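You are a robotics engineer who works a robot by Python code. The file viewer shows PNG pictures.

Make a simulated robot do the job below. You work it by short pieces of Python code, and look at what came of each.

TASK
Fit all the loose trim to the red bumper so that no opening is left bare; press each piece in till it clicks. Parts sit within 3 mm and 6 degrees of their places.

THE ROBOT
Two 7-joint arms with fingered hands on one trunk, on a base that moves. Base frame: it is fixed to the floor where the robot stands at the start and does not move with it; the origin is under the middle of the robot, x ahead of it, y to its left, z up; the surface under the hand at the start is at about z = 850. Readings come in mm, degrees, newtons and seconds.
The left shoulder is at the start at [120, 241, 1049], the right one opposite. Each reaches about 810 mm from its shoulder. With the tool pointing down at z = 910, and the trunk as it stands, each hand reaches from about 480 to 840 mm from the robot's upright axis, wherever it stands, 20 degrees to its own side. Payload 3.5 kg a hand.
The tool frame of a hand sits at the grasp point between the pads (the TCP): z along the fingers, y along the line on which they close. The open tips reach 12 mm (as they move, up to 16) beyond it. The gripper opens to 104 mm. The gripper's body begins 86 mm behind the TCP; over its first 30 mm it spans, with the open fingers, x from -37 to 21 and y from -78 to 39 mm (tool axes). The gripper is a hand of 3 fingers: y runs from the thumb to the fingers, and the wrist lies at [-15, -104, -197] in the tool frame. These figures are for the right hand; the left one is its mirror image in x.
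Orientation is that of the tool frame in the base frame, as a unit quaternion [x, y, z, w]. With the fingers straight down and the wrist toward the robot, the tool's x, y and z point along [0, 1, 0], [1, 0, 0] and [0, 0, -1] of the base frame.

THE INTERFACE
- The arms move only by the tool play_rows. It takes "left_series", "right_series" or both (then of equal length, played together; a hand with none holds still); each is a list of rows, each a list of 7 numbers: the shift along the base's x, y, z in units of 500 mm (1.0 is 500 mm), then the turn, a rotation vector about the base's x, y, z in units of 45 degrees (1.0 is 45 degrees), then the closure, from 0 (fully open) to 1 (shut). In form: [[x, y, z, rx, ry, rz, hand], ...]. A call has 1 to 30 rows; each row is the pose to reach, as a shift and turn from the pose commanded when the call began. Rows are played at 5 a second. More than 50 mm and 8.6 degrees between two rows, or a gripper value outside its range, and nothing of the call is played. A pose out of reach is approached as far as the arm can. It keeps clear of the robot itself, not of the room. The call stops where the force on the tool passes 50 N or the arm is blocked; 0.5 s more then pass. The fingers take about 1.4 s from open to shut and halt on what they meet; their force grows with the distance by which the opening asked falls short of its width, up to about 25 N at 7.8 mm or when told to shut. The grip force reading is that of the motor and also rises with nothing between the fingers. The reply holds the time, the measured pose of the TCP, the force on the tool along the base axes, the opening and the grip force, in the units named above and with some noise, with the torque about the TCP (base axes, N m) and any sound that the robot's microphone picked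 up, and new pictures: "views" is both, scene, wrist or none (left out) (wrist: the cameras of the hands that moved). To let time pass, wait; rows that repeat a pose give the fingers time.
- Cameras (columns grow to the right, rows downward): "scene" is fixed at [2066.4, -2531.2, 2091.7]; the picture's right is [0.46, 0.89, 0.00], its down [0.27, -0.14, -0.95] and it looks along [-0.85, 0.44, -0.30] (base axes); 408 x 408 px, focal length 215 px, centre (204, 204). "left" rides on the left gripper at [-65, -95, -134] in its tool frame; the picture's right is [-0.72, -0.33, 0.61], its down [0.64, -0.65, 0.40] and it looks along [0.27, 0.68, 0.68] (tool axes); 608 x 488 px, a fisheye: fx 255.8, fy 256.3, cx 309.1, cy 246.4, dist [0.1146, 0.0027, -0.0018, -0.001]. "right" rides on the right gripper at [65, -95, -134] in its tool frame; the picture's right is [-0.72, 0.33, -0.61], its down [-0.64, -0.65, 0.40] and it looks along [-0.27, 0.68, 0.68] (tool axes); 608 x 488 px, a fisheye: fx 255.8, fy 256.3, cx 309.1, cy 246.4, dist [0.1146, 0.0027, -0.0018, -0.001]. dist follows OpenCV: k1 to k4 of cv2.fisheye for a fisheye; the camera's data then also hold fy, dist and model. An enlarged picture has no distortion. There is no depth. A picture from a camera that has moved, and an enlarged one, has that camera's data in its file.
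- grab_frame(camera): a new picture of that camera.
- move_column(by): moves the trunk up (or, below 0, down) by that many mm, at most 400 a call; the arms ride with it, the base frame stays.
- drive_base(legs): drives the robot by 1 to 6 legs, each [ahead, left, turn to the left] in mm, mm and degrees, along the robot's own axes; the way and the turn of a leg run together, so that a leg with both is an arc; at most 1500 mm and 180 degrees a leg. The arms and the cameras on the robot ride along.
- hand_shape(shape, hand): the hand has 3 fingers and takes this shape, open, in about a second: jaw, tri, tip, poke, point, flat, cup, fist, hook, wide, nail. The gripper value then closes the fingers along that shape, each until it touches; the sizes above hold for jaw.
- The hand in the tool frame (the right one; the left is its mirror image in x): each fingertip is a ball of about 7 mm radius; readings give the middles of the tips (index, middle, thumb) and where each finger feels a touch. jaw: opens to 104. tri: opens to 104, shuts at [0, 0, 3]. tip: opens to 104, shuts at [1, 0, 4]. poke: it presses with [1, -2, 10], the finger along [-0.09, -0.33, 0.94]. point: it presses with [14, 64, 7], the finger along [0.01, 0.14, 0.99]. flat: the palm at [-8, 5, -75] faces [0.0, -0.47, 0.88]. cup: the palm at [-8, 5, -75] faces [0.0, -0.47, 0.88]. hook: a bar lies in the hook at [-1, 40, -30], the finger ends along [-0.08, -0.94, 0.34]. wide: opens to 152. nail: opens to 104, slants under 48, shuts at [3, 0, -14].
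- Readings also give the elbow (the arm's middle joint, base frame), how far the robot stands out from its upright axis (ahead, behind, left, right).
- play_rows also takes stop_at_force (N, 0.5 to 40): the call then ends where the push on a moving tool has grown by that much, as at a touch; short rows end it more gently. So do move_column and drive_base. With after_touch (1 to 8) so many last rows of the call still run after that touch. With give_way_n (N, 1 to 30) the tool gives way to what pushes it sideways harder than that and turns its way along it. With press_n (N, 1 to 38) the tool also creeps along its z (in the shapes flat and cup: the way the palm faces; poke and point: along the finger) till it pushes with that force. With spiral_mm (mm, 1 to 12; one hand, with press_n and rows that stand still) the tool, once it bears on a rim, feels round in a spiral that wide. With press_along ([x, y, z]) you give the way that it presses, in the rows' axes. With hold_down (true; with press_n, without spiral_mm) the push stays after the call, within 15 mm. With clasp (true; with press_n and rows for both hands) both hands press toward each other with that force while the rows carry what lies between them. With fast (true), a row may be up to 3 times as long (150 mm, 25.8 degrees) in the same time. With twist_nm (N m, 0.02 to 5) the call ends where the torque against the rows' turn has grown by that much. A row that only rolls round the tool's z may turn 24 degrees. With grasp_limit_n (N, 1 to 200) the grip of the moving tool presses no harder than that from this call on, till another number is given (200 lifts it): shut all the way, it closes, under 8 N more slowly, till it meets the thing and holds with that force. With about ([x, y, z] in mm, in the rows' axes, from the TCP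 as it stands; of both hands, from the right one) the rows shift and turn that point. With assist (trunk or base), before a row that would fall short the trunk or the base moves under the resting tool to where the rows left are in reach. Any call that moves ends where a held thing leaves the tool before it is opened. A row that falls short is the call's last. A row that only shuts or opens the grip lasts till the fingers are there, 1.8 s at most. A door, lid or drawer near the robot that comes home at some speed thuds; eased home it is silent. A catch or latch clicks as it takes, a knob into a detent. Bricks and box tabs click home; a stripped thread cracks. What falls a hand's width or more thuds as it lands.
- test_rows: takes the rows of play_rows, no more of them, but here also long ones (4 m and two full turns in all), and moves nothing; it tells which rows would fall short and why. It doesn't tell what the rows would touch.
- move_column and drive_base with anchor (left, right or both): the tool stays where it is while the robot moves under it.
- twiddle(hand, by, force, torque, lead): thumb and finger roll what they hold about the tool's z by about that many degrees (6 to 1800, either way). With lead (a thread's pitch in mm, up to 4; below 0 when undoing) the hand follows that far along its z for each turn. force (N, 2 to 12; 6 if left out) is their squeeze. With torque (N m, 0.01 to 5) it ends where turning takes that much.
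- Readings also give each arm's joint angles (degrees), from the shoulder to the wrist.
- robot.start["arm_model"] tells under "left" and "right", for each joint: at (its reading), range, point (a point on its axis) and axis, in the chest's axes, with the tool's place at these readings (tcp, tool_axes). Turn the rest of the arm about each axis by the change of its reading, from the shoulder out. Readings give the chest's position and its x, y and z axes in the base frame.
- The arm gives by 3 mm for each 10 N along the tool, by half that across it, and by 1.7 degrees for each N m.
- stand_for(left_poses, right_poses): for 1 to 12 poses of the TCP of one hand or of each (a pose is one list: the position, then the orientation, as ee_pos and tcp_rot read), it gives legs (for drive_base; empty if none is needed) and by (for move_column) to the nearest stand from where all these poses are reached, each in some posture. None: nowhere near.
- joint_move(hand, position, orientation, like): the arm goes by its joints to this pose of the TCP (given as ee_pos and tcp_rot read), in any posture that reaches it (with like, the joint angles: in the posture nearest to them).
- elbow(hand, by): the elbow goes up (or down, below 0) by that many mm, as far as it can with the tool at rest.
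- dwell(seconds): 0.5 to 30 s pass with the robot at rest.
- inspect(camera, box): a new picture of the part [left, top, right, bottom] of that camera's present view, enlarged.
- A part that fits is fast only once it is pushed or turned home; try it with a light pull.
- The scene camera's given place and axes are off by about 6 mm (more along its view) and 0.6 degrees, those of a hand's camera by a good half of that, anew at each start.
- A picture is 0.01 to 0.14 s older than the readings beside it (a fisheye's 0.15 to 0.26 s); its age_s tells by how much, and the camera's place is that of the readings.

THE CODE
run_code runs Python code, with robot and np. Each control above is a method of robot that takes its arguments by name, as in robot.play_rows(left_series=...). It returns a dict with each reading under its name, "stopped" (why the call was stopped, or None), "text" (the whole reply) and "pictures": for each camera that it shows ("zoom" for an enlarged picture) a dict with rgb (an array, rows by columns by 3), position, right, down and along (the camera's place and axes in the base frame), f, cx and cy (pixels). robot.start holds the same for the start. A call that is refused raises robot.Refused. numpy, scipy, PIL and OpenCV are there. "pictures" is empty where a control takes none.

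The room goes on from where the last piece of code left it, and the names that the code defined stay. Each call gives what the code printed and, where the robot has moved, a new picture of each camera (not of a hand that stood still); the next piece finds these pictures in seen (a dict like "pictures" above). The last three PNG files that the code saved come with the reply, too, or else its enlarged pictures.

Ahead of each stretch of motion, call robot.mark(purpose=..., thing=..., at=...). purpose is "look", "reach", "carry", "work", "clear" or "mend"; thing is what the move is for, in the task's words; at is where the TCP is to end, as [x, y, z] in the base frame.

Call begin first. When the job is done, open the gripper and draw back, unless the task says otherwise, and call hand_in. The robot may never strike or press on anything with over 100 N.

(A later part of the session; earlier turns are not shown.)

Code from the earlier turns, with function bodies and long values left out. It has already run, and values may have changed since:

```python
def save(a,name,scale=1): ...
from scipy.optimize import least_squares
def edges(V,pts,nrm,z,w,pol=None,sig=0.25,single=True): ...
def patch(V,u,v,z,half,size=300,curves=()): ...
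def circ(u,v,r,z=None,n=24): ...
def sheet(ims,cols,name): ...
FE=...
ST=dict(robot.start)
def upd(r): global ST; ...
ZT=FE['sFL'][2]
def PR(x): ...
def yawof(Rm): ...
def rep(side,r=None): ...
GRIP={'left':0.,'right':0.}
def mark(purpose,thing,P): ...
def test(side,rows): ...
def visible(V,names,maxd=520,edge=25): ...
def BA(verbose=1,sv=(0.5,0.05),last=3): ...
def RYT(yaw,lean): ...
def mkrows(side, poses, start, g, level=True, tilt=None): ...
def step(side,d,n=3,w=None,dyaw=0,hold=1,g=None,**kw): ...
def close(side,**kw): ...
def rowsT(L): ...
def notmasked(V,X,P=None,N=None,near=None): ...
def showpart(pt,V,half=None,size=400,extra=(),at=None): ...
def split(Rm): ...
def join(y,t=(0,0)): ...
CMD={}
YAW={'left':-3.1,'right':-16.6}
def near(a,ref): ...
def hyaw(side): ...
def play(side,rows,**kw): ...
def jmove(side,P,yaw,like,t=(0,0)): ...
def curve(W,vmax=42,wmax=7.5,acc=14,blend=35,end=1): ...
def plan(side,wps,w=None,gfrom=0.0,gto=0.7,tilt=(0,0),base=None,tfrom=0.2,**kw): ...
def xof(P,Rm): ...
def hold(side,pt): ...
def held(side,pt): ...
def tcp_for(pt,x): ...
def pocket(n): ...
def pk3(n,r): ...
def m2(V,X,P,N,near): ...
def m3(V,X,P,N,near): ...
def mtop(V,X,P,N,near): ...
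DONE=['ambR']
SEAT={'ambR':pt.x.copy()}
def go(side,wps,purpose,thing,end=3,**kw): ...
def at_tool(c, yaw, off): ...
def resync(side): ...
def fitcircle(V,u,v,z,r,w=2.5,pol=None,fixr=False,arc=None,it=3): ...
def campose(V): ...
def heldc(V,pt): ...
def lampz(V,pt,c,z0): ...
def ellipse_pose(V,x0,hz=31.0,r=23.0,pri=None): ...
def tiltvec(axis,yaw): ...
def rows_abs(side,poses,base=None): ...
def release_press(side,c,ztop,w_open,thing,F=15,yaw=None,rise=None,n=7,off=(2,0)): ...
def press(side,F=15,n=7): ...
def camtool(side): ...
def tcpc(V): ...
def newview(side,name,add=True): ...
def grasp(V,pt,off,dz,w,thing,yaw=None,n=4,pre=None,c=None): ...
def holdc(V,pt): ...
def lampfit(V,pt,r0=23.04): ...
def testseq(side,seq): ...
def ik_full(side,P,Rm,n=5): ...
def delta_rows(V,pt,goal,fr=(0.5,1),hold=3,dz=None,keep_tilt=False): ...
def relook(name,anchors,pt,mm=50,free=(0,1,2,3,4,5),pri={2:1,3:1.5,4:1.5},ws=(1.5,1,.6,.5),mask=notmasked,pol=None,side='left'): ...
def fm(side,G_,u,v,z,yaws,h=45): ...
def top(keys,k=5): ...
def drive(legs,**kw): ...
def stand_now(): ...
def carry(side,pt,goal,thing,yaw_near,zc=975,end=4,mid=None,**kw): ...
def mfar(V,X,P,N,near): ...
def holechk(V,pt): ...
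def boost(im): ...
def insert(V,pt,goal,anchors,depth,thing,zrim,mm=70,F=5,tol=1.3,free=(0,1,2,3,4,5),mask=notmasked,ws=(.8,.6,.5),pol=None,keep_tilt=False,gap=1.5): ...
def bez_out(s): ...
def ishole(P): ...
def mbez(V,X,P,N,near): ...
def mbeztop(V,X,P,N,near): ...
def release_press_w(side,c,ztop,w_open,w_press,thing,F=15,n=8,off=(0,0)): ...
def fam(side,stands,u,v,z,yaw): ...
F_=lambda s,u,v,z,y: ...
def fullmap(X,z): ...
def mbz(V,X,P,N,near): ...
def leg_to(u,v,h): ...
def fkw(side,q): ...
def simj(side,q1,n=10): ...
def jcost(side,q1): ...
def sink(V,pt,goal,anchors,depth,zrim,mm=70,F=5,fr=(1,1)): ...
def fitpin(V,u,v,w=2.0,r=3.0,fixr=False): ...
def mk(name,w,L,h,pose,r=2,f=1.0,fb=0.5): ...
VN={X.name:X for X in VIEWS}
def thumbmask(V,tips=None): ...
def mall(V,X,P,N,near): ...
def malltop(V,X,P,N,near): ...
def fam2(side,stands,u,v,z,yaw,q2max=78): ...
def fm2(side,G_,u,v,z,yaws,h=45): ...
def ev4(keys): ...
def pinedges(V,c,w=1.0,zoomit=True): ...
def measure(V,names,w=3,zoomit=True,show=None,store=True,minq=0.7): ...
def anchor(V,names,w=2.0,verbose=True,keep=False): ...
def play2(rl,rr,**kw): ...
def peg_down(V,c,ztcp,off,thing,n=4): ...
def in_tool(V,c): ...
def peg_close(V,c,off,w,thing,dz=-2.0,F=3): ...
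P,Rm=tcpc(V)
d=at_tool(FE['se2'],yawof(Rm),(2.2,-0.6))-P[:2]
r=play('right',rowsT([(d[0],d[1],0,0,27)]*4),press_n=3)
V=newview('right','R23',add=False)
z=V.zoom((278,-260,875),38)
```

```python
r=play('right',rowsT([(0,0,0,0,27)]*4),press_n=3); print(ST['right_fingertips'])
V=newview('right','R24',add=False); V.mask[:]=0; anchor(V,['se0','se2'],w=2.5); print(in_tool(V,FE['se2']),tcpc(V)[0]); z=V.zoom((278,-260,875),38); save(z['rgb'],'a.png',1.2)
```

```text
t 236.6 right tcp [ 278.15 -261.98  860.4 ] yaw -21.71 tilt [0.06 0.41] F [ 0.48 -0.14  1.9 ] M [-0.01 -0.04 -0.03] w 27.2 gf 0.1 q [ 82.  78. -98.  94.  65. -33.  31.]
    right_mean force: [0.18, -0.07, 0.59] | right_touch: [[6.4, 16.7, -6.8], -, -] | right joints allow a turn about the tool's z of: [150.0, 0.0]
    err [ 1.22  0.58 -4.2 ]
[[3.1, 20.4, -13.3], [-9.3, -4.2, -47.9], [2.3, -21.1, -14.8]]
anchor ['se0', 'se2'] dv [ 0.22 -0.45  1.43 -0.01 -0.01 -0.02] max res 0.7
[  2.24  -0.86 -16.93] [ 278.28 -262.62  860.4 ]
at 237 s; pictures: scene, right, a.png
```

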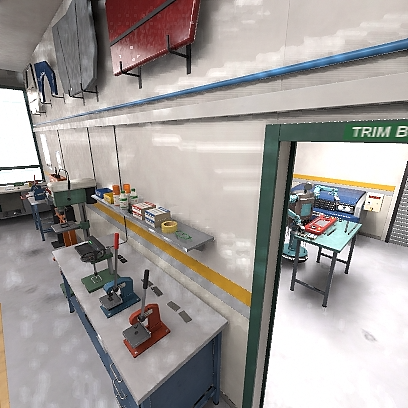

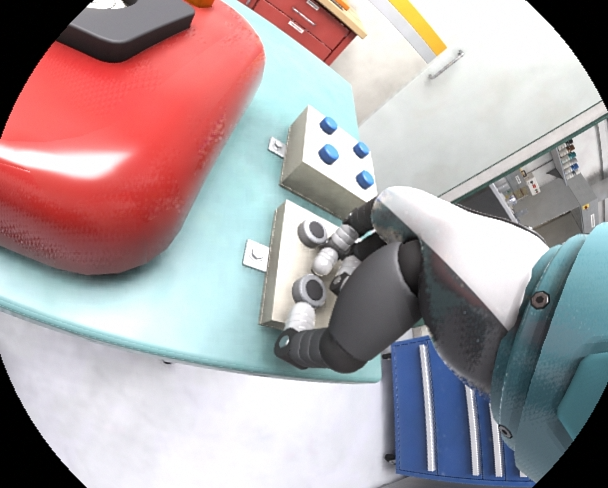

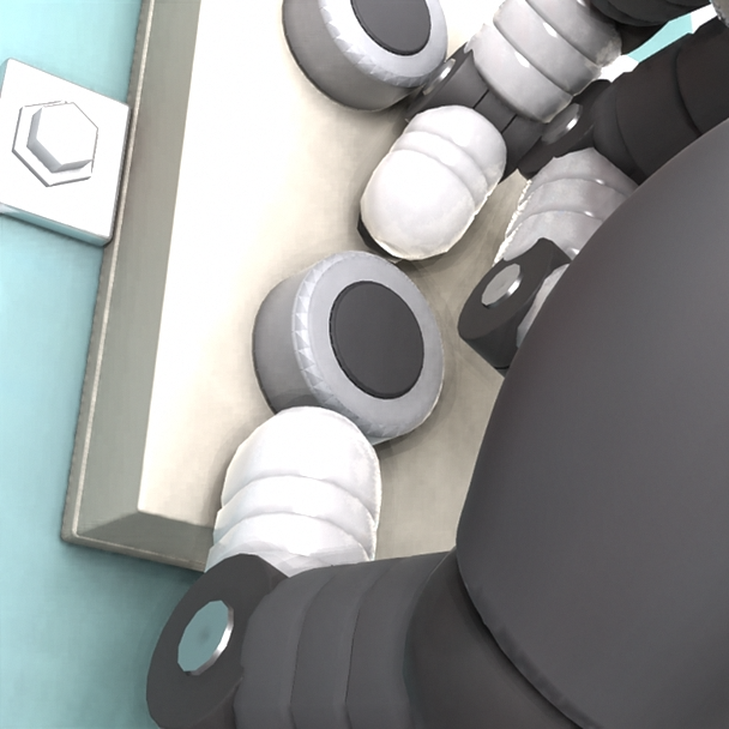

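```python
r=play('right',[[0,0,0,0,0,0,1.0]]*3,press_n=3,grasp_limit_n=5); print(ST['right_fingertips'])
V=newview('right','R25',add=False); V.mask[:]=0; anchor(V,['se0'],w=2.5); measure(V,['se2'],store=False); print(in_tool(V,FE['se2']),tcpc(V)[0]); z=V.zoom((278,-260,875),38); save(z['rgb'],'a.png',1.2)
```

```text
t 238.3 right tcp [ 278.14 -261.67  860.3 ] yaw -21.63 tilt [0.06 0.41] F [-0.77  0.23  4.5 ] M [ 0.03 -0.11  0.  ] w 17.6 gf 4.6 q [ 82.  78. -98.  94.  65. -33.  31.]
    right_mean force: [-0.21, -0.25, 3.95] | right_touch: [[3.2, 12.8, -10.3], -, [1.4, -11.2, -13.0]] | right joints allow a turn about the tool's z of: [150.0, 0.0]
    err [-0.01  0.32 -0.1 ]
[[3.0, 14.8, -14.3], [-9.4, -3.2, -55.6], [3.3, -17.9, -14.7]]
anchor ['se0'] dv [-0.03  0.    0.   -0.   -0.   -0.  ] max res 0.0
R25 se2 [ 278.71 -260.31    6.96    0.      1.  ] d [ 0.24 -0.08]
[  1.66   0.59 -16.42] [ 277.19 -261.55  860.92]
at 238 s; pictures: scene, right, a.png
```

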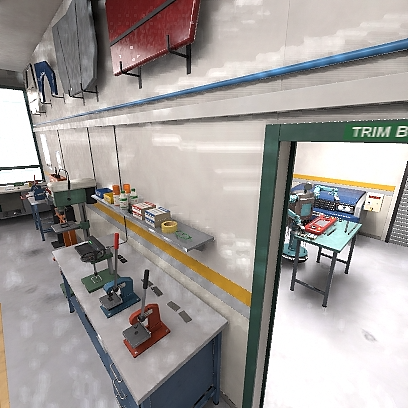

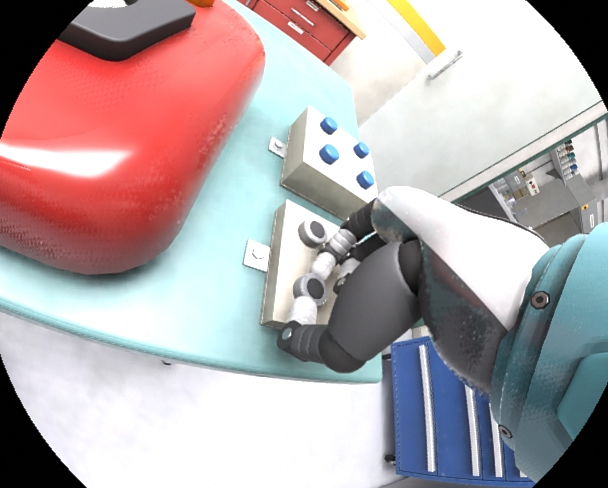

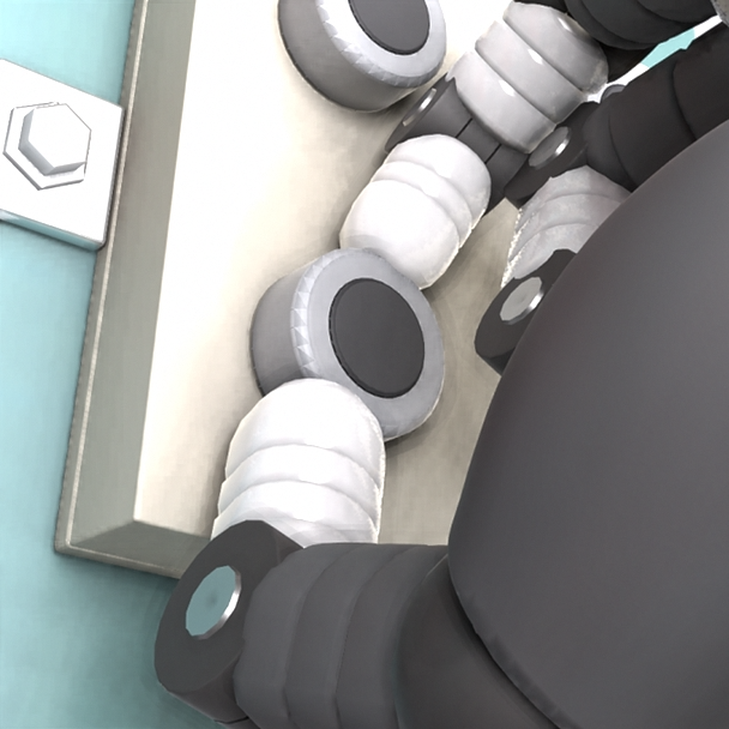

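```python
mark('carry','parking sensor',(278,-262,868))
r=play('right',[[0,0,z/500,0,0,0,1.0] for z in (4,9,9,9,9)]); print(ST['right_fingertips'])
V=newview('right','R26',add=False); V.mask[:]=0; anchor(V,['se0'],w=2.5); print(tcpc(V)[0]); z=V.zoom((278,-260,880),38); save(z['rgb'],'a.png',1.2)
```

```text
t 239.6 right tcp [ 277.03 -260.82  867.9 ] yaw -21.71 tilt [0.06 0.67] F [0.56 0.14 0.4 ] M [ 0.    0.   -0.02] w 17.0 gf 4.6 q [ 83.  79. -98.  95.  66. -35.  31.]
    right_mean force: [0.22, -0.29, -0.17] | right_touch: [[2.9, 11.9, -13.4], -, [2.3, -11.0, -14.1]] | right joints allow a turn about the tool's z of: [160.0, 0.0]
    err [-1.22  0.88 -0.05]
[[2.4, 15.5, -12.5], [-9.0, -2.7, -56.2], [3.3, -17.9, -14.7]]
anchor ['se0'] dv [ 0.55  1.42  0.05 -0.05  0.02  0.  ] max res 0.2
[ 276.62 -260.95  867.9 ]
at 240 s; pictures: scene, right, a.png
```

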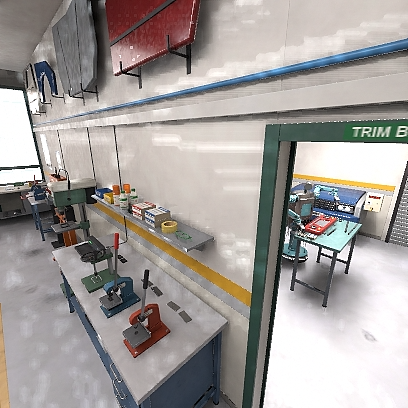

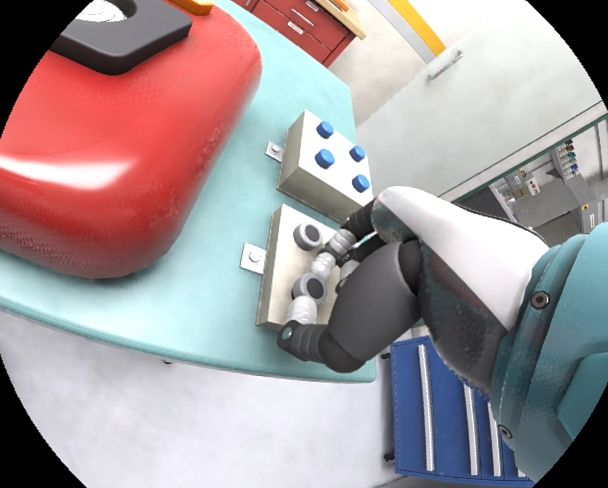

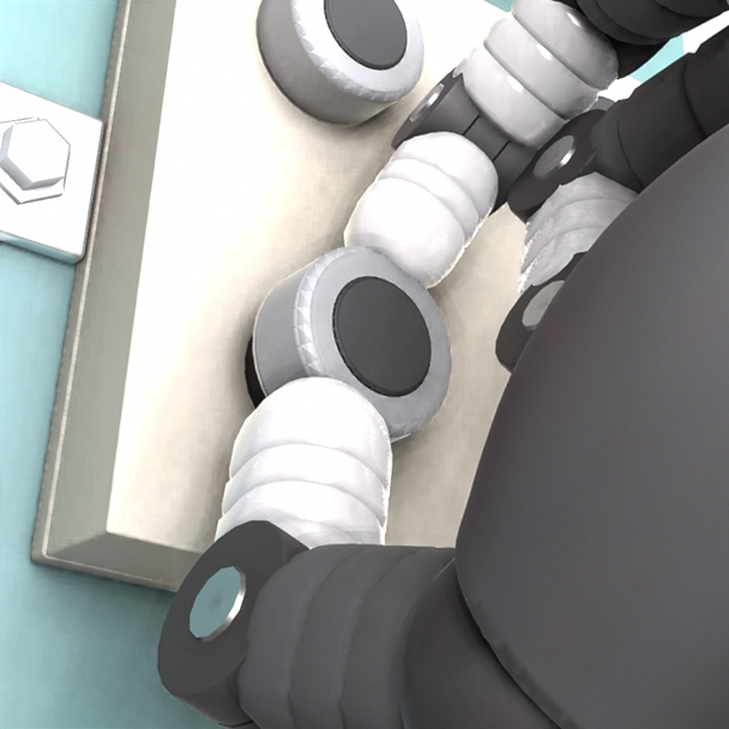

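```python
S_=stand_now()[None]
for nm,(u,v) in {'sFL':(432,405),'sNL':(324,363),'sFR':(434,-11),'sNR':(326,31)}.items():
    print(nm,[(y,int(min(fam2('right',S_,u,v,z,y)[0] for z in (906,940)))) for y in (-30,-15,0,15,30,45,60,75,90)])
P0=CMD['right'][0]
for y in (60,70,80):
    c=at_tool(FE['sFL'],y,(2.5,0)); wps=[(P0[0],P0[1],965,-18),(400,-60,975,10),(c[0],c[1],970,y-3),(c[0],c[1],935,y)]
    rows=plan('right',wps,end=4); print(y,len(rows),test('right',rows[:30]), testseq('right',wps+[(c[0],c[1],906,y)]))
```

```text
sFL [(-30, -6), (-15, 0), (0, 4), (15, 9), (30, 12), (45, 14), (60, 14), (75, 11), (90, 6)]
sNL [(-30, 4), (-15, 9), (0, 10), (15, 15), (30, 21), (45, 28), (60, 30), (75, 29), (90, 27)]
sFR [(-30, 39), (-15, 40), (0, 42), (15, 46), (30, 46), (45, 47), (60, 39), (75, 23), (90, 8)]
sNR [(-30, 13), (-15, 12), (0, 14), (15, 18), (30, 23), (45, 29), (60, 36), (75, 43), (90, 42)]
60 27 every row is in reach every row is in reach
70 27 every row is in reach every row is in reach
80 27 every row is in reach every row is in reach
at 240 s; pictures: scene
```

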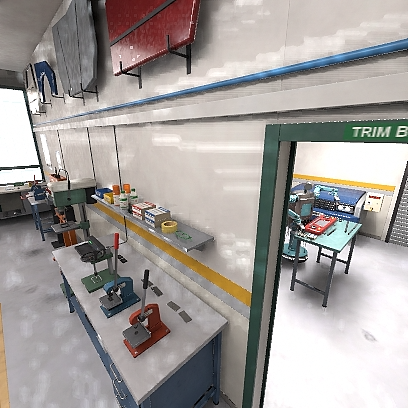

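```python
y=70; c=at_tool(FE['sFL'],y,(2.5,0)); wps=[(P0[0],P0[1],965,-18),(400,-60,975,10),(c[0],c[1],970,y-3),(c[0],c[1],934,y)]
go('right',wps,'carry','parking sensor',end=4); print(ST['right_fingertips'])
V=newview('right','R27'); V.mask[:]=0; nm=['sNL','c0','st0','st1','pL3','pL4','pL2','pL0']; nm=visible(V,nm); print(nm); anchor(V,nm); P,Rm=tcpc(V); print(P,V.pos())
z=V.zoom(P+[0,0,0],38); save(z['rgb'],'a.png',1.2)
VL=newview('left','L52',add=False); VL.own=False; anchor(VL,visible(VL,['sNL','c0','st0','st1','st2','pL0','pL4'],maxd=600)); z=VL.zoom(P,35); save(z['rgb'],'b.png',1.2); print(VL.pos())
```

```text
t 245.3 right tcp [434.22 405.76 934.8 ] yaw 69.96 tilt [-0.15  0.29] F [-0.48  0.14  0.1 ] M [-0.01  0.    0.01] w 16.9 gf 5.0 q [ 87. -10. -90.  68.  89. -52. -15.]
    right_mean force: [0.38, 0.11, -0.17] | right_touch: [[2.7, 9.9, -13.7], -, [2.4, -12.0, -14.1]] | right joints allow a turn about the tool's z of: [80.0, -30.0]
    err [-0.28  1.04  0.8 ]
[[2.3, 15.6, -13.6], [-9.0, -2.7, -56.2], [3.3, -17.9, -14.7]]
['sNL', 'c0', 'st0', 'st1', 'pL3', 'pL4', 'pL2']
anchor ['sNL', 'c0', 'pL3', 'pL4', 'pL2'] dv [-0.98  1.72 -0.98 -0.06  0.02 -0.1 ] max res 1.1
[434.91 405.31 934.1 ] [ 343.61  340.97 1069.02]
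anchor ['sNL', 'c0', 'st0', 'st1', 'st2', 'pL0', 'pL4'] dv [-0.45  0.93 -0.39 -0.09 -0.    0.03] max res 0.5
[ 268.84  704.34 1223.63]
at 245 s; pictures: scene, right, a.png, b.png
```

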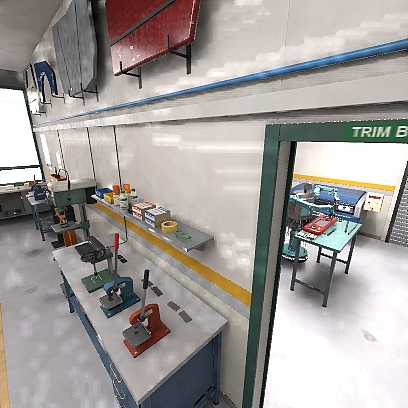

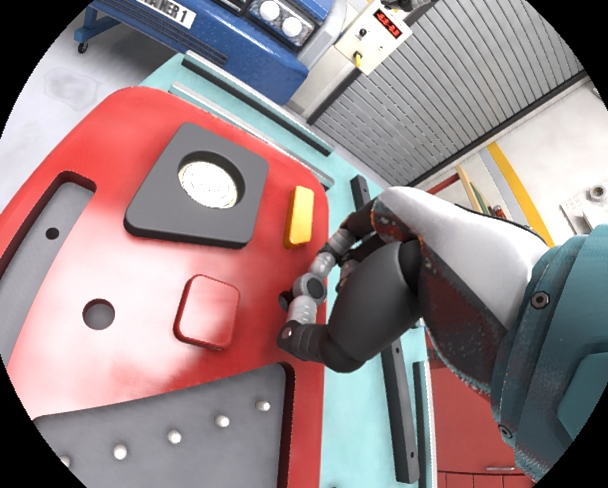

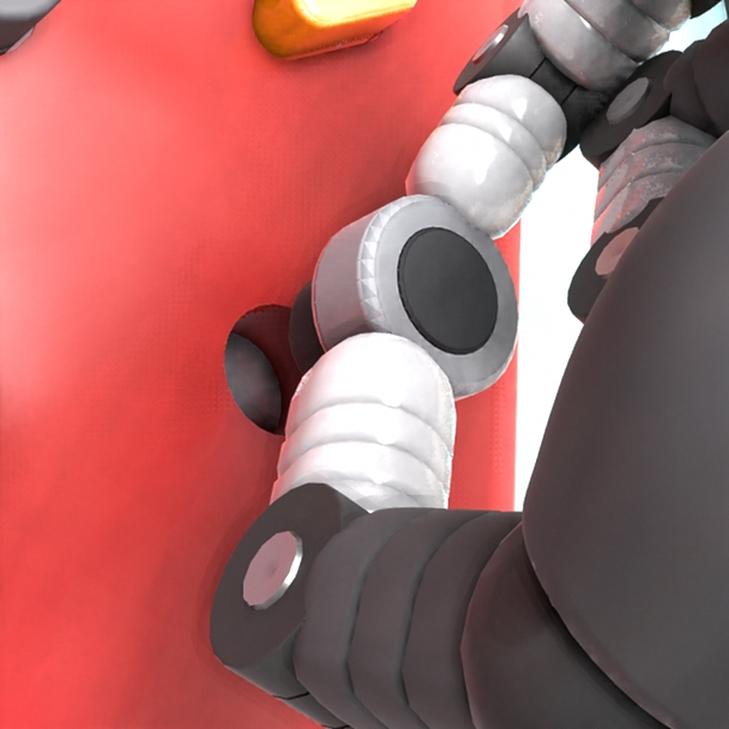

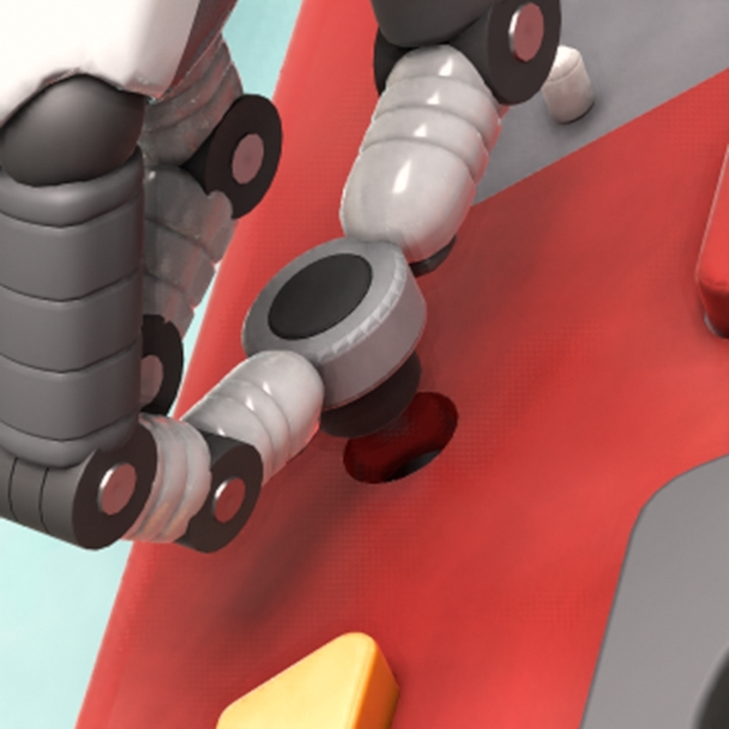

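```python
class Peg: pass
def mkpeg(kind,x):
    p=Peg(); p.kind=kind; p.name=kind; p.x=np.array(x,float); p.g=dict(PG[kind]); p.h=p.g['h']; return p
PG={'se':dict(R=11.0,h=9.3,f=2.0,fb=0.3,rd=6.96,zd=9.6,rs=7.5,L=12.0,fs=0.5),'cl':dict(R=8.2,h=9.3,f=2.0,fb=0.3,rd=None,zd=0,rs=3.5,L=28.0,fs=0.5)}
AN=np.radians(np.arange(0,360,5)); NN=np.c_[np.cos(AN),np.sin(AN)]
def pegpts(x,g,cp):
    Rm=PR(x); c=Rm.T@(cp-x[:3]); out=[]
    def rim(r,zb,zt,fb,f):
        P=NN*r; s=((c[:2]-P)*NN).sum(1); nr=s>0; z0=np.where(nr,zb+fb,zt-f); ff=np.where(nr,fb,f); dz=c[2]-z0; L=np.hypot(s,dz)
        return np.c_[P+NN*(ff*(dz/L-1))[:,None],z0-ff*s/L],nr,s
    X,nr,s=rim(g['R'],0,g['h'],g['fb'],g['f']); out.append((X,np.abs(s)>12,np.where(nr,1,0)))
    if g['rd']: X,nr,s=rim(g['rd'],g['zd']-.3,g['zd'],0,0); out.append((X,np.ones(72,bool),np.full(72,2)))
    X,nr,s=rim(g['rs'],-g['L'],0,g['fs'],0); t=(0-X[:,2])/(c[2]-X[:,2]); H=X[:,:2]+(c[:2]-X[:,:2])*t[:,None]
    out.append((X,nr&(np.linalg.norm(H,axis=1)>g['R']+.7),np.full(72,3)))
    X=np.vstack([o[0] for o in out]); return X@Rm.T+x[:3],np.concatenate([o[1] for o in out]),np.concatenate([o[2] for o in out]),np.tile(NN,(len(out),1))@Rm[:2,:2].T
def capsules(VH):
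    P,Rm=tcpc(VH); t=VH.tips; sx=1 if VH.cam=='right' else -1
    return [(P+Rm.apply(t[2]),P+Rm.apply(t[2]+[0,-22,-10]),8.3),(P+Rm.apply(t[0]),P+Rm.apply(t[0]+[0,17,-15]),8.3)]
def unocc(X,cp,caps):
    ok=np.ones(len(X),bool); d=cp-X; d/=np.linalg.norm(d,axis=1)[:,None]
    for a,b,r in caps:
        for k in np.linspace(0,1,7):
            c=a+(b-a)*k; t=np.maximum(((c-X)*d).sum(1),0); ok&=np.linalg.norm(X+d*t[:,None]-c,axis=1)>r
    return ok
def fitpeg(p,Vs,caps,free=(0,1,2,3,4),size=(),ws=(2,1,.6,.4),pri={2:1.0,3:6,4:6},kinds=(0,1,2,3),zmin=-1e9):
    x=p.x.copy(); g=dict(p.g); x0=x.copy(); pri={k:v for k,v in pri.items() if k in free}
    for w in ws:
        ob=[]
        for V in Vs:
            cp=V.pos(); X,ok,kd,n=pegpts(x,g,cp); ok=ok&unocc(X,cp,caps)&np.isin(kd,kinds)&(X[:,2]>zmin)
            E,m=edges(V,X[:,:2],n,X[:,2],w,single=False,sig=.15); E=np.c_[E,X[:,2]]; ok&=m>8
            mm=np.cross(E-cp,np.c_[-n[:,1],n[:,0],0*n[:,0]]); mm/=np.linalg.norm(mm,axis=1)[:,None]; ob.append((cp,mm,ok,kd))
        def un(y):
            x2=x.copy(); x2[list(free)]=y[:len(free)]; g2=dict(g); g2.update(dict(zip(size,y[len(free):]))); return x2,g2
        def f(y):
            x2,g2=un(y); return np.concatenate([(mm*(pegpts(x2,g2,cp)[0]-cp)).sum(1)[ok] for cp,mm,ok,_ in ob]+[np.full(25,(x2[i]-x0[i])/s*.04) for i,s in pri.items()])
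        s=least_squares(f,np.r_[x[list(free)],[g[a] for a in size]],loss='cauchy',f_scale=max(.1,w*.2)); x,g=un(s.x)
    p.x=x; p.g=g; kd=np.concatenate([o[3][o[2]] for o in ob]); e=np.abs(s.fun[:len(kd)])
    print(p.name,x,{k:round(g[k],2) for k in size},'tip',pegtip(p),'inl',['%d/%d'%((e[kd==k]<.15).sum(),(kd==k).sum()) for k in range(4)]); return x
def pegtip(p): return p.x[:3]+PR(p.x)@[0,0,-p.g['L']]
def showpeg(p,V,caps,size=500,extra=(),half=24):
    X,ok,kd,n=pegpts(p.x,p.g,V.pos()); ok&=unocc(X,V.pos(),caps); return patch(V,p.x[0],p.x[1],p.x[2]-p.g['L']*.3,half,size,[X[ok][::2]]+list(extra))
VR=V; caps=capsules(VR); P,Rm=tcpc(VR); pg=mkpeg('se',[*(P+Rm.apply([2.6,-0.6,-7.0])),0,0,0])
fitpeg(pg,[VR,VL],caps,kinds=(0,1,2),ws=(2.5,1.5,1,.6)); fitpeg(pg,[VR,VL],caps,size=('L','rs'),ws=(2,1,.6,.4)); fitpeg(pg,[VR,VL],caps,size=('L','rs','R','h','zd'),ws=(.6,.4))
hole=circ(*FE['sFL'][:2],7.9,ZT); sheet([showpeg(pg,VR,caps,600,[hole]),showpeg(pg,VL,caps,600,[hole])],2,'a.png'); print(FE['sFL'],in_tool(VR,pg.x))
```

```text
se [433.17 406.29 941.57  -2.08   1.23   0.  ] {} tip [432.91 405.85 929.58] inl ['22/54', '22/40', '96/143', '0/0']
se [433.2  406.38 941.57  -1.67   1.09   0.  ] {'L': np.float64(10.03), 'rs': np.float64(7.34)} tip [433.01 406.09 931.54] inl ['22/54', '26/40', '94/141', '31/51']
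se [433.06 406.55 941.32  -0.23   1.65   0.  ] {'L': np.float64(9.77), 'rs': np.float64(7.15), 'R': np.float64(10.91), 'h': np.float64(10.16), 'zd': np.float64(10.01)} tip [432.78 406.51 931.56] inl ['35/55', '39/40', '101/144', '33/53']
[432.14936949205435, 405.57830370447294, 921.6796288234362, 7.88] [ 2.19  0.48 -7.21]
at 245 s; pictures: a.png
```

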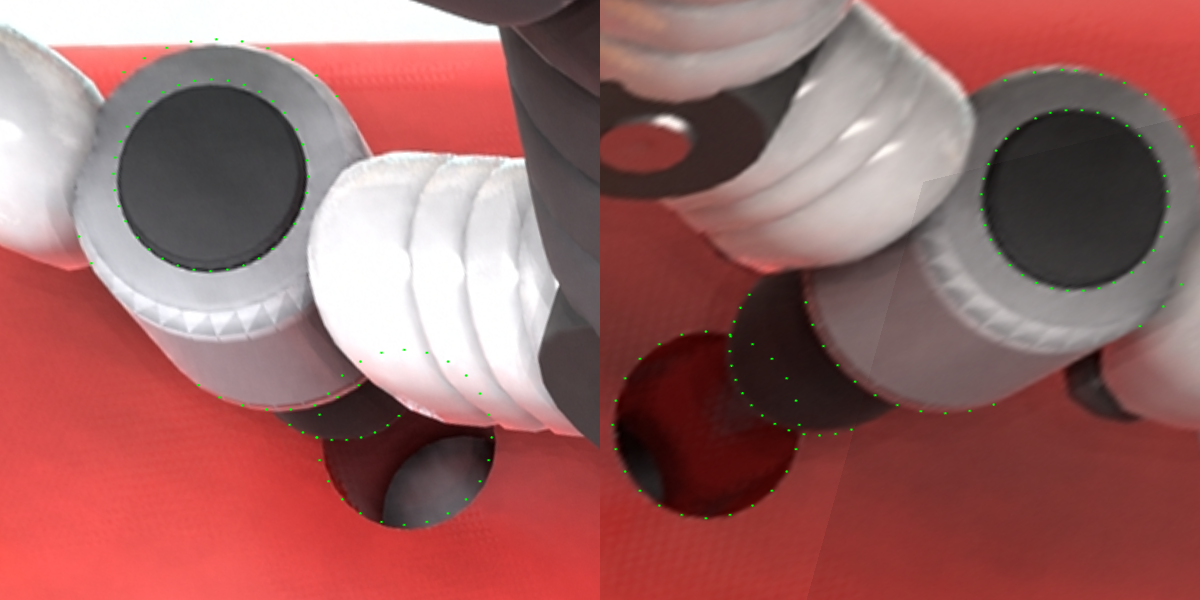

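```python
PG['se'].update(L=10.0,rs=7.4); x1=pg.x.copy()
for Vs in ([VR],[VL],[VR,VL]):
    pg=mkpeg('se',x1); fitpeg(pg,Vs,caps,ws=(1,.6,.4),pri={2:.5,3:8,4:8})
    if len(Vs)==1 and Vs[0] is VR: a=showpeg(pg,VR,caps,600,[hole])
# calibrate the model on the sensor standing in its holder
q=mkpeg('se',[278.5,-260.2,867.75,0,0,0]); fitpeg(q,[VN['R16'],VN['L15'],VN['R0']],capsules(VN['R16']),free=(0,1,2),size=('R','h','zd','f'),kinds=(0,1,2),ws=(1,.6,.4))
q=mkpeg('se',[324.45,-260.1,867.75,0,0,0]); fitpeg(q,[VN['L13'],VN['L15'],VN['R0']],[],free=(0,1,2),size=('R','h','zd','f','fb'),kinds=(0,1,2),ws=(1,.6,.4))
sheet([a,showpeg(pg,VR,caps,600,[hole])],2,'a.png')
```

```text
se [433.5  406.76 940.95  -1.37   1.41   0.  ] {} tip [433.25 406.52 930.96] inl ['15/22', '6/17', '66/67', '15/19']
se [433.55 406.11 941.3   -0.04   0.95   0.  ] {} tip [433.38 406.1  931.3 ] inl ['11/29', '6/22', '72/72', '15/32']
se [433.23 406.36 941.57  -1.79   0.95   0.  ] {} tip [433.06 406.05 931.57] inl ['23/54', '24/40', '91/141', '32/50']
se [ 278.48 -260.27  867.66    0.      0.      0.  ] {'R': np.float64(10.97), 'h': np.float64(8.85), 'zd': np.float64(9.81), 'f': np.float64(0.38)} tip [ 278.48 -260.27  857.66] inl ['94/106', '86/90', '188/216', '0/0']
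se [ 324.45 -260.15  867.58    0.      0.      0.  ] {'R': np.float64(11.02), 'h': np.float64(9.31), 'zd': np.float64(9.89), 'f': np.float64(1.01), 'fb': np.float64(0.51)} tip [ 324.45 -260.15  857.58] inl ['102/108', '101/102', '213/216', '0/0']
at 245 s; pictures: a.png
```

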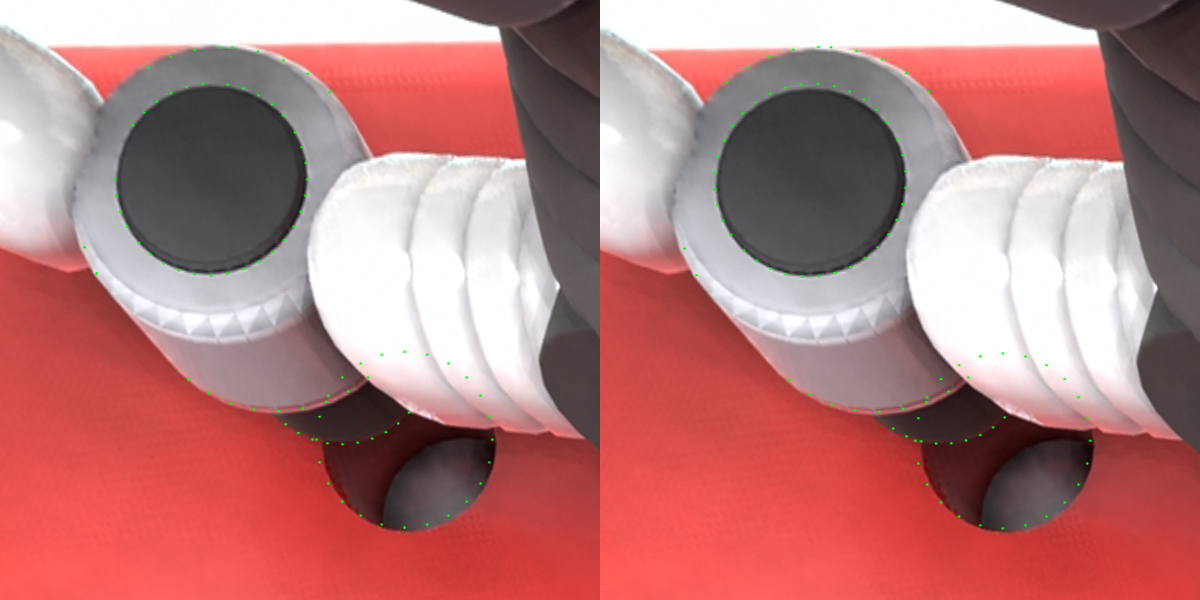

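```python
PG['se'].update(f=1.0,fb=0.5,zd=9.88); ZH=867.6
pg=mkpeg('se',x1); fitpeg(pg,[VR,VL],caps,ws=(1,.6,.4),pri={2:.5,3:8,4:8})
LANCH=['sFL','sNL','c0','st0','st1','st2','pL0','pL4']
def peg_look(name,anchors,p,left=None,fit=True,pri={2:.5,3:2,4:2},ws=(1,.6,.4),zmin=-1e9,kinds=(0,1,2,3),hole=None,pred=True):
    V=newview('right',name,add=False); V.mask[:]=0; anchor(V,visible(V,anchors))
    if pred: heldc(V,p); print('   pred',p.x,'tip',pegtip(p))
    V.zoom(p.x[:3]+[0,0,-p.g['L']*.25],20+p.g['L']*.3); Vs=[V]; caps=capsules(V)
    if left:
        W_=newview('left',name+'L',add=False); W_.own=False; anchor(W_,left); W_.zoom(p.x[:3]+[0,0,-p.g['L']*.25],22+p.g['L']*.3); Vs.append(W_)
    if fit: fitpeg(p,Vs,caps,ws=ws,pri=pri,zmin=zmin,kinds=kinds)
    sheet([showpeg(p,X,caps,500,[hole] if hole is not None else [],half=20+p.g['L']*.5) for X in Vs],len(Vs),'a.png'); V.left=Vs[1] if left else None
    return V
def peg_rows(V,p,c,ztip,fr=(0.5,1),dz=None,hold=3,tiltk=1.0):
    holdc(V,p); g=p.x.copy(); g[3:5]*=1-tiltk; g[:3]=np.r_[c[:2],ztip]-PR(g)@[0,0,-p.g['L']]
    return delta_rows(V,p,g,fr=fr,dz=dz,hold=hold)
RA=['sNL','c0','pL2','pL3','pL4']; LA=['sNL','c0','st0','st1','st2','pL0','pL4']; H=FE['sFL']
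mark('carry','parking sensor',(433,405,916))
play('right',peg_rows(VR,pg,H,ZT+2.0,hold=4))
VR=peg_look('R28',RA,pg,LA,hole=hole); print('off',np.array(H[:3])-pegtip(pg))
```

```text
se [433.23 406.5  941.39  -0.84   0.74   0.  ] {} tip [433.1  406.35 931.39] inl ['35/55', '29/39', '90/144', '29/51']
in hand [ 2.02  0.49 -7.29] yaw -69.93
   delta [-0.98 -0.81 -7.71] [ 0.84 -0.74  0.  ]
t 246.6 right tcp [432.99 404.46 926.4 ] yaw 69.96 tilt [ 0.69 -0.47] F [-0.44  0.97  0.1 ] M [ 0.    0.   -0.01] w 16.9 gf 5.3 q [ 86.  -9. -90.  70.  88. -50. -15.]
    right_mean force: [0.05, -0.23, -0.08] | right_touch: [[3.1, 11.4, -14.0], -, [1.7, -11.1, -14.3]] | right joints allow a turn about the tool's z of: [80.0, -30.0]
    err [-0.52  0.54  0.11]
anchor ['sNL', 'c0', 'pL2', 'pL3', 'pL4'] dv [-1.48 -0.32 -0.72 -0.   -0.03 -0.02] max res 0.4
   pred [431.66 404.74 933.76   0.03  -0.14   0.01] tip [431.68 404.75 923.76]
anchor ['sNL', 'c0', 'st0', 'st1', 'st2', 'pL0', 'pL4'] dv [-0.49  0.98 -0.42 -0.08 -0.01  0.03] max res 6.0
se [431.86 405.05 933.04  -0.02   0.74   0.01] {} tip [431.73 405.04 923.04] inl ['47/54', '34/40', '123/130', '23/52']
off [ 0.41  0.54 -1.36]
at 247 s; pictures: scene, right, a.png
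```

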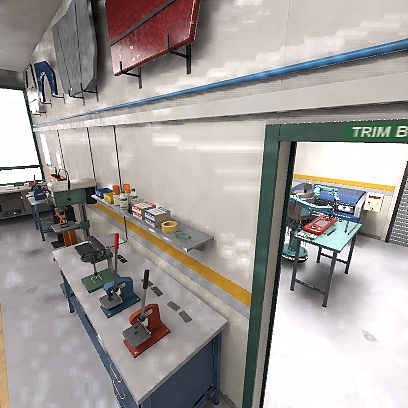

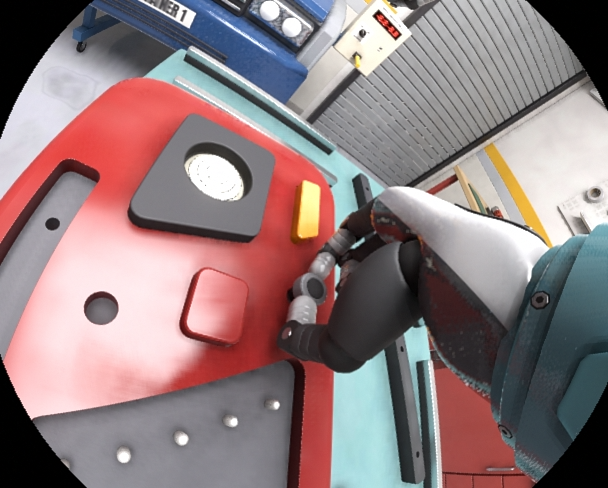

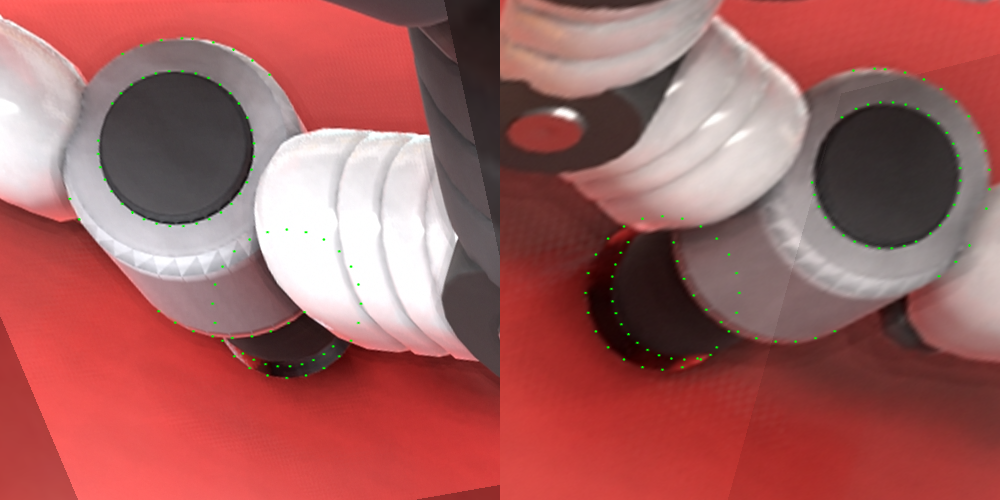

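```python
zt=pegtip(pg)[2]
r=play('right',peg_rows(VR,pg,H,zt,fr=(1,1),dz=[2,4,6.5,9.2],hold=3,tiltk=0),stop_at_force=3)
VR=peg_look('R29',RA,pg,LA,hole=hole,kinds=(0,1,2)); print('off',np.array(H[:3])-pegtip(pg))
```

```text
in hand [ 1.9   0.82 -6.56] yaw -69.94
   delta [0.41 0.54 0.  ] [0. 0. 0.]
t 248.6 right tcp [432.95 404.99 917.7 ] yaw 69.96 tilt [ 0.65 -0.58] F [-0.3  0.4  0.5] M [-0.02  0.01  0.  ] w 16.9 gf 4.7 q [ 85.  -9. -91.  69.  87. -50. -15.]
    right_mean force: [-0.06, -0.43, -0.12] | right_touch: [[3.3, 11.3, -14.7], -, [2.0, -10.8, -13.8]] | right joints allow a turn about the tool's z of: [80.0, -30.0]
    err [-0.98  0.55  0.61]
anchor ['sNL', 'c0', 'pL2', 'pL3', 'pL4'] dv [-1.67  0.19 -1.3  -0.06 -0.   -0.01] max res 0.5
   pred [431.79 405.17 923.81   0.08   0.69   0.03] tip [431.67 405.18 913.81]
anchor ['sNL', 'c0', 'st0', 'st1', 'st2', 'pL0'] dv [-0.5   0.92 -0.35 -0.09 -0.01  0.03] max res 0.3
se [431.85 405.19 923.72  -0.16   0.9    0.03] {} tip [431.7  405.17 913.72] inl ['48/55', '36/39', '128/130', '0/0']
off [0.45 0.41 7.96]
at 249 s; pictures: scene, right, a.png
```

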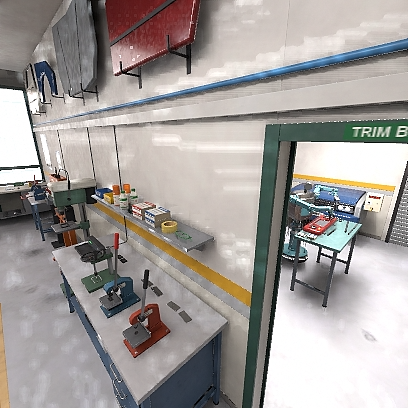

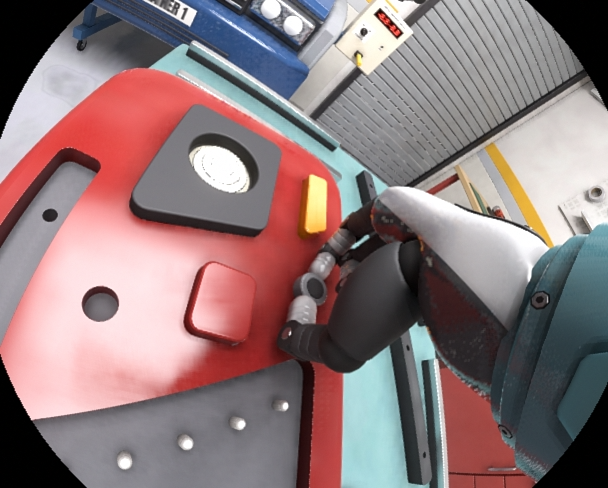

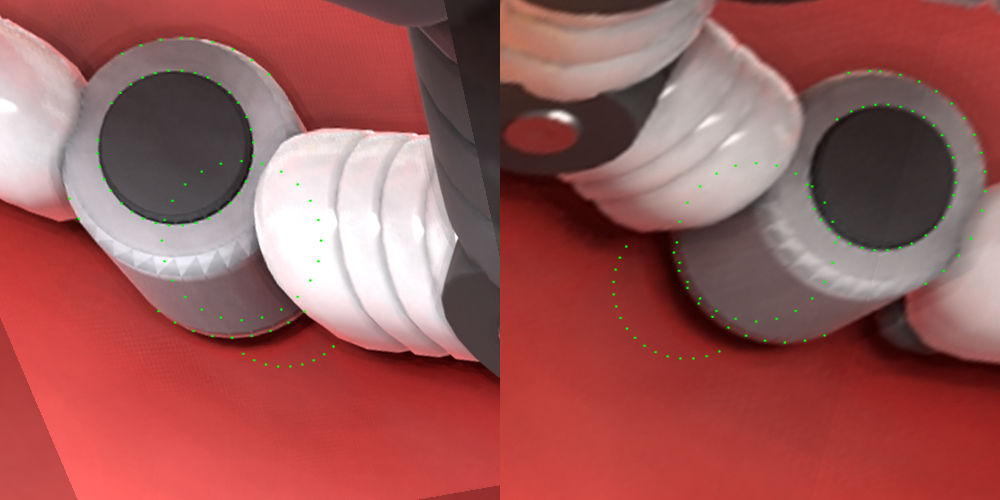

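```python
def nail_press(V,p,c,thing,w_open,F=15,n=7,rise=12.5):
    side=V.cam; P,Rm=tcpc(V); d=at_tool(c,yawof(Rm),(2.8,-0.8))-P[:2]; d=np.clip(d,-2,2); mark('work',thing,(P[0]+d[0],P[1]+d[1],P[2]+rise-4))
    L=[(0,0,0,0,w_open)]+[(d[0]*k,d[1]*k,rise*k,0,w_open) for k in (.4,.85)]+[(d[0],d[1],rise,0,w_open-6),(d[0],d[1],rise,0,0)]
    play(side,rowsT(L),grasp_limit_n=200); print('   tips',ST[side+'_fingertips']); r=press(side,F,n); print('   tips',ST[side+'_fingertips']); return r
r=nail_press(VR,pg,H,'parking sensor',28)
pg.x=np.array([*H[:2],ZT,0,0,0]); VR=peg_look('R30',RA,pg,LA,hole=hole,kinds=(0,1),pred=False,pri={0:.3,1:.3,2:3,3:1,4:1})
```

```text
t 252.1 right tcp [434.83 405.37 930.5 ] yaw 69.96 tilt [ 0.65 -0.58] F [-0.04  0.22  0.3 ] M [-0.01  0.01 -0.02] w 0.0 gf 13.0 q [ 86.  -9. -90.  70.  88. -51. -15.]
    right joints allow a turn about the tool's z of: [80.0, -30.0]
    err [-0.8  -0.56  0.91]
   tips [[4.1, 4.9, -13.0], [-9.2, -4.0, -46.5], [2.2, -6.9, -13.3]]
t 253.6 right tcp [435.54 405.99 924.3 ] yaw 69.96 tilt [ 1.31 -0.79] F [-1.14 -3.83 14.1 ] M [0.13 0.05 0.02] w 0.0 gf 25.4 q [ 85.  -9. -90.  69.  87. -50. -16.]
    right_mean force: [-0.33, -2.76, 11.16] | right joints allow a turn about the tool's z of: [80.0, -30.0] | heard: snap
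    err [-0.09  0.06 -5.29]
   tips [[4.5, 1.9, -14.0], [-8.9, -2.3, -59.0], [1.9, -5.6, -14.7]]
anchor ['sNL', 'c0', 'pL2', 'pL3'] dv [-0.14 -0.05 -0.22 -0.04  0.03  0.01] max res 0.4
anchor ['sNL', 'c0', 'st0', 'st1', 'st2', 'pL0', 'pL4'] dv [-0.67 -0.39 -0.45  0.03 -0.07  0.07] max res 0.5
se [432.25 405.54 922.05   0.19   0.49   0.  ] {} tip [432.17 405.57 912.05] inl ['10/10', '45/60', '0/0', '0/0']
at 254 s; pictures: scene, right, a.png
```

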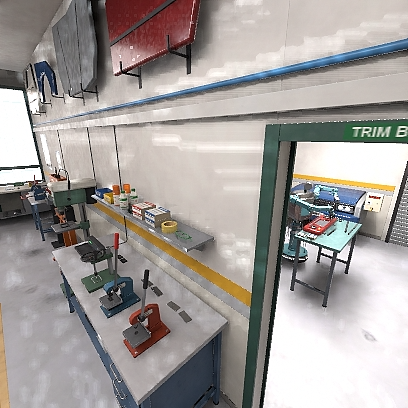

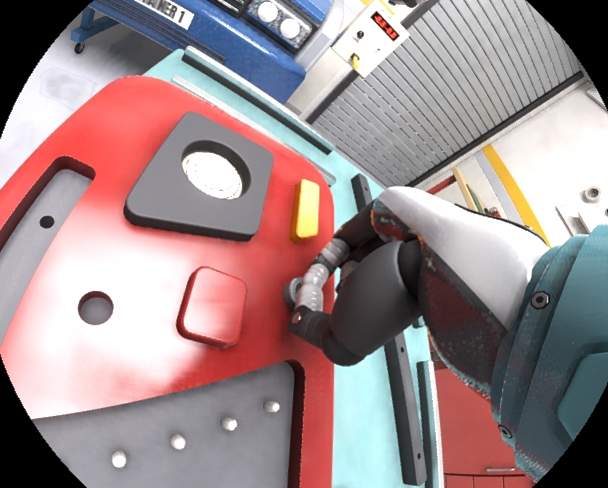

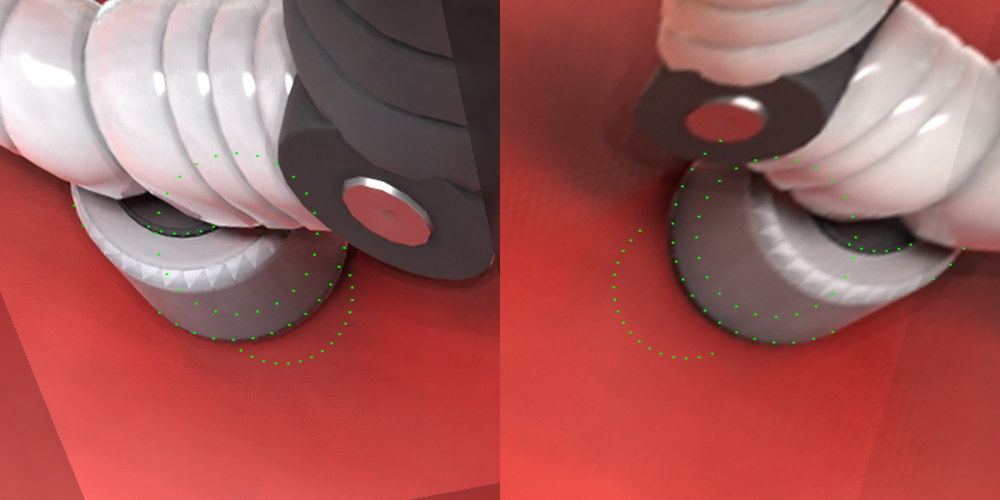

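```python
SEAT['sFL']=pg.x.copy(); DONE.append('sFL')
def to_holder(name,u,v,z,yaw,w,thing,via,vname,anch):
    P0=CMD['right'][0]; y0=YAW['right']; c=at_tool((u,v),yaw,(2.8,-0.6))
    wps=[(P0[0],P0[1],965,y0-3*np.sign(y0-yaw))]+via+[(c[0],c[1],945,yaw),(c[0],c[1],z,yaw)]
    go('right',wps,'reach',thing,end=4,w=w,gfrom=0.15,gto=0.5)
    V=newview('right',vname,add=False); V.mask[:]=0; return V
V=to_holder('se3',*FE['se3'][:2],876,-22,29,'parking sensor',[(400,-60,970,10)],'R31',[])
anchor(V,['se0','se1','se3'],w=3); print(in_tool(V,FE['se3']),ST['right_fingertips'],tcpc(V)[0]); z=V.zoom((279,-306,875),38); save(z['rgb'],'a.png',1.2)
```

```text
t 259.1 right tcp [ 277.51 -310.32  870.  ] yaw -21.79 tilt [0.11 0.82] F [ 0.59 -0.49 -0.5 ] M [ 0.01 -0.   -0.01] w 28.1 gf 0.1 q [ 81.  76. -95.  82.  80. -34.  13.]
    right_mean force: [0.13, 0.14, -0.13] | right joints allow a turn about the tool's z of: [140.0, 0.0]
    err [-1.09 -1.58 -6.  ]
anchor ['se0', 'se1', 'se3'] dv [-0.03 -0.07  0.47  0.04  0.03 -0.06] max res 1.3
[ 4.14 -0.38 -7.88] [[2.1, 20.6, -12.7], [-9.2, -2.5, -47.5], [1.5, -23.6, -14.9]] [ 277.8  -309.89  869.46]
at 259 s; pictures: scene, right, a.png
```

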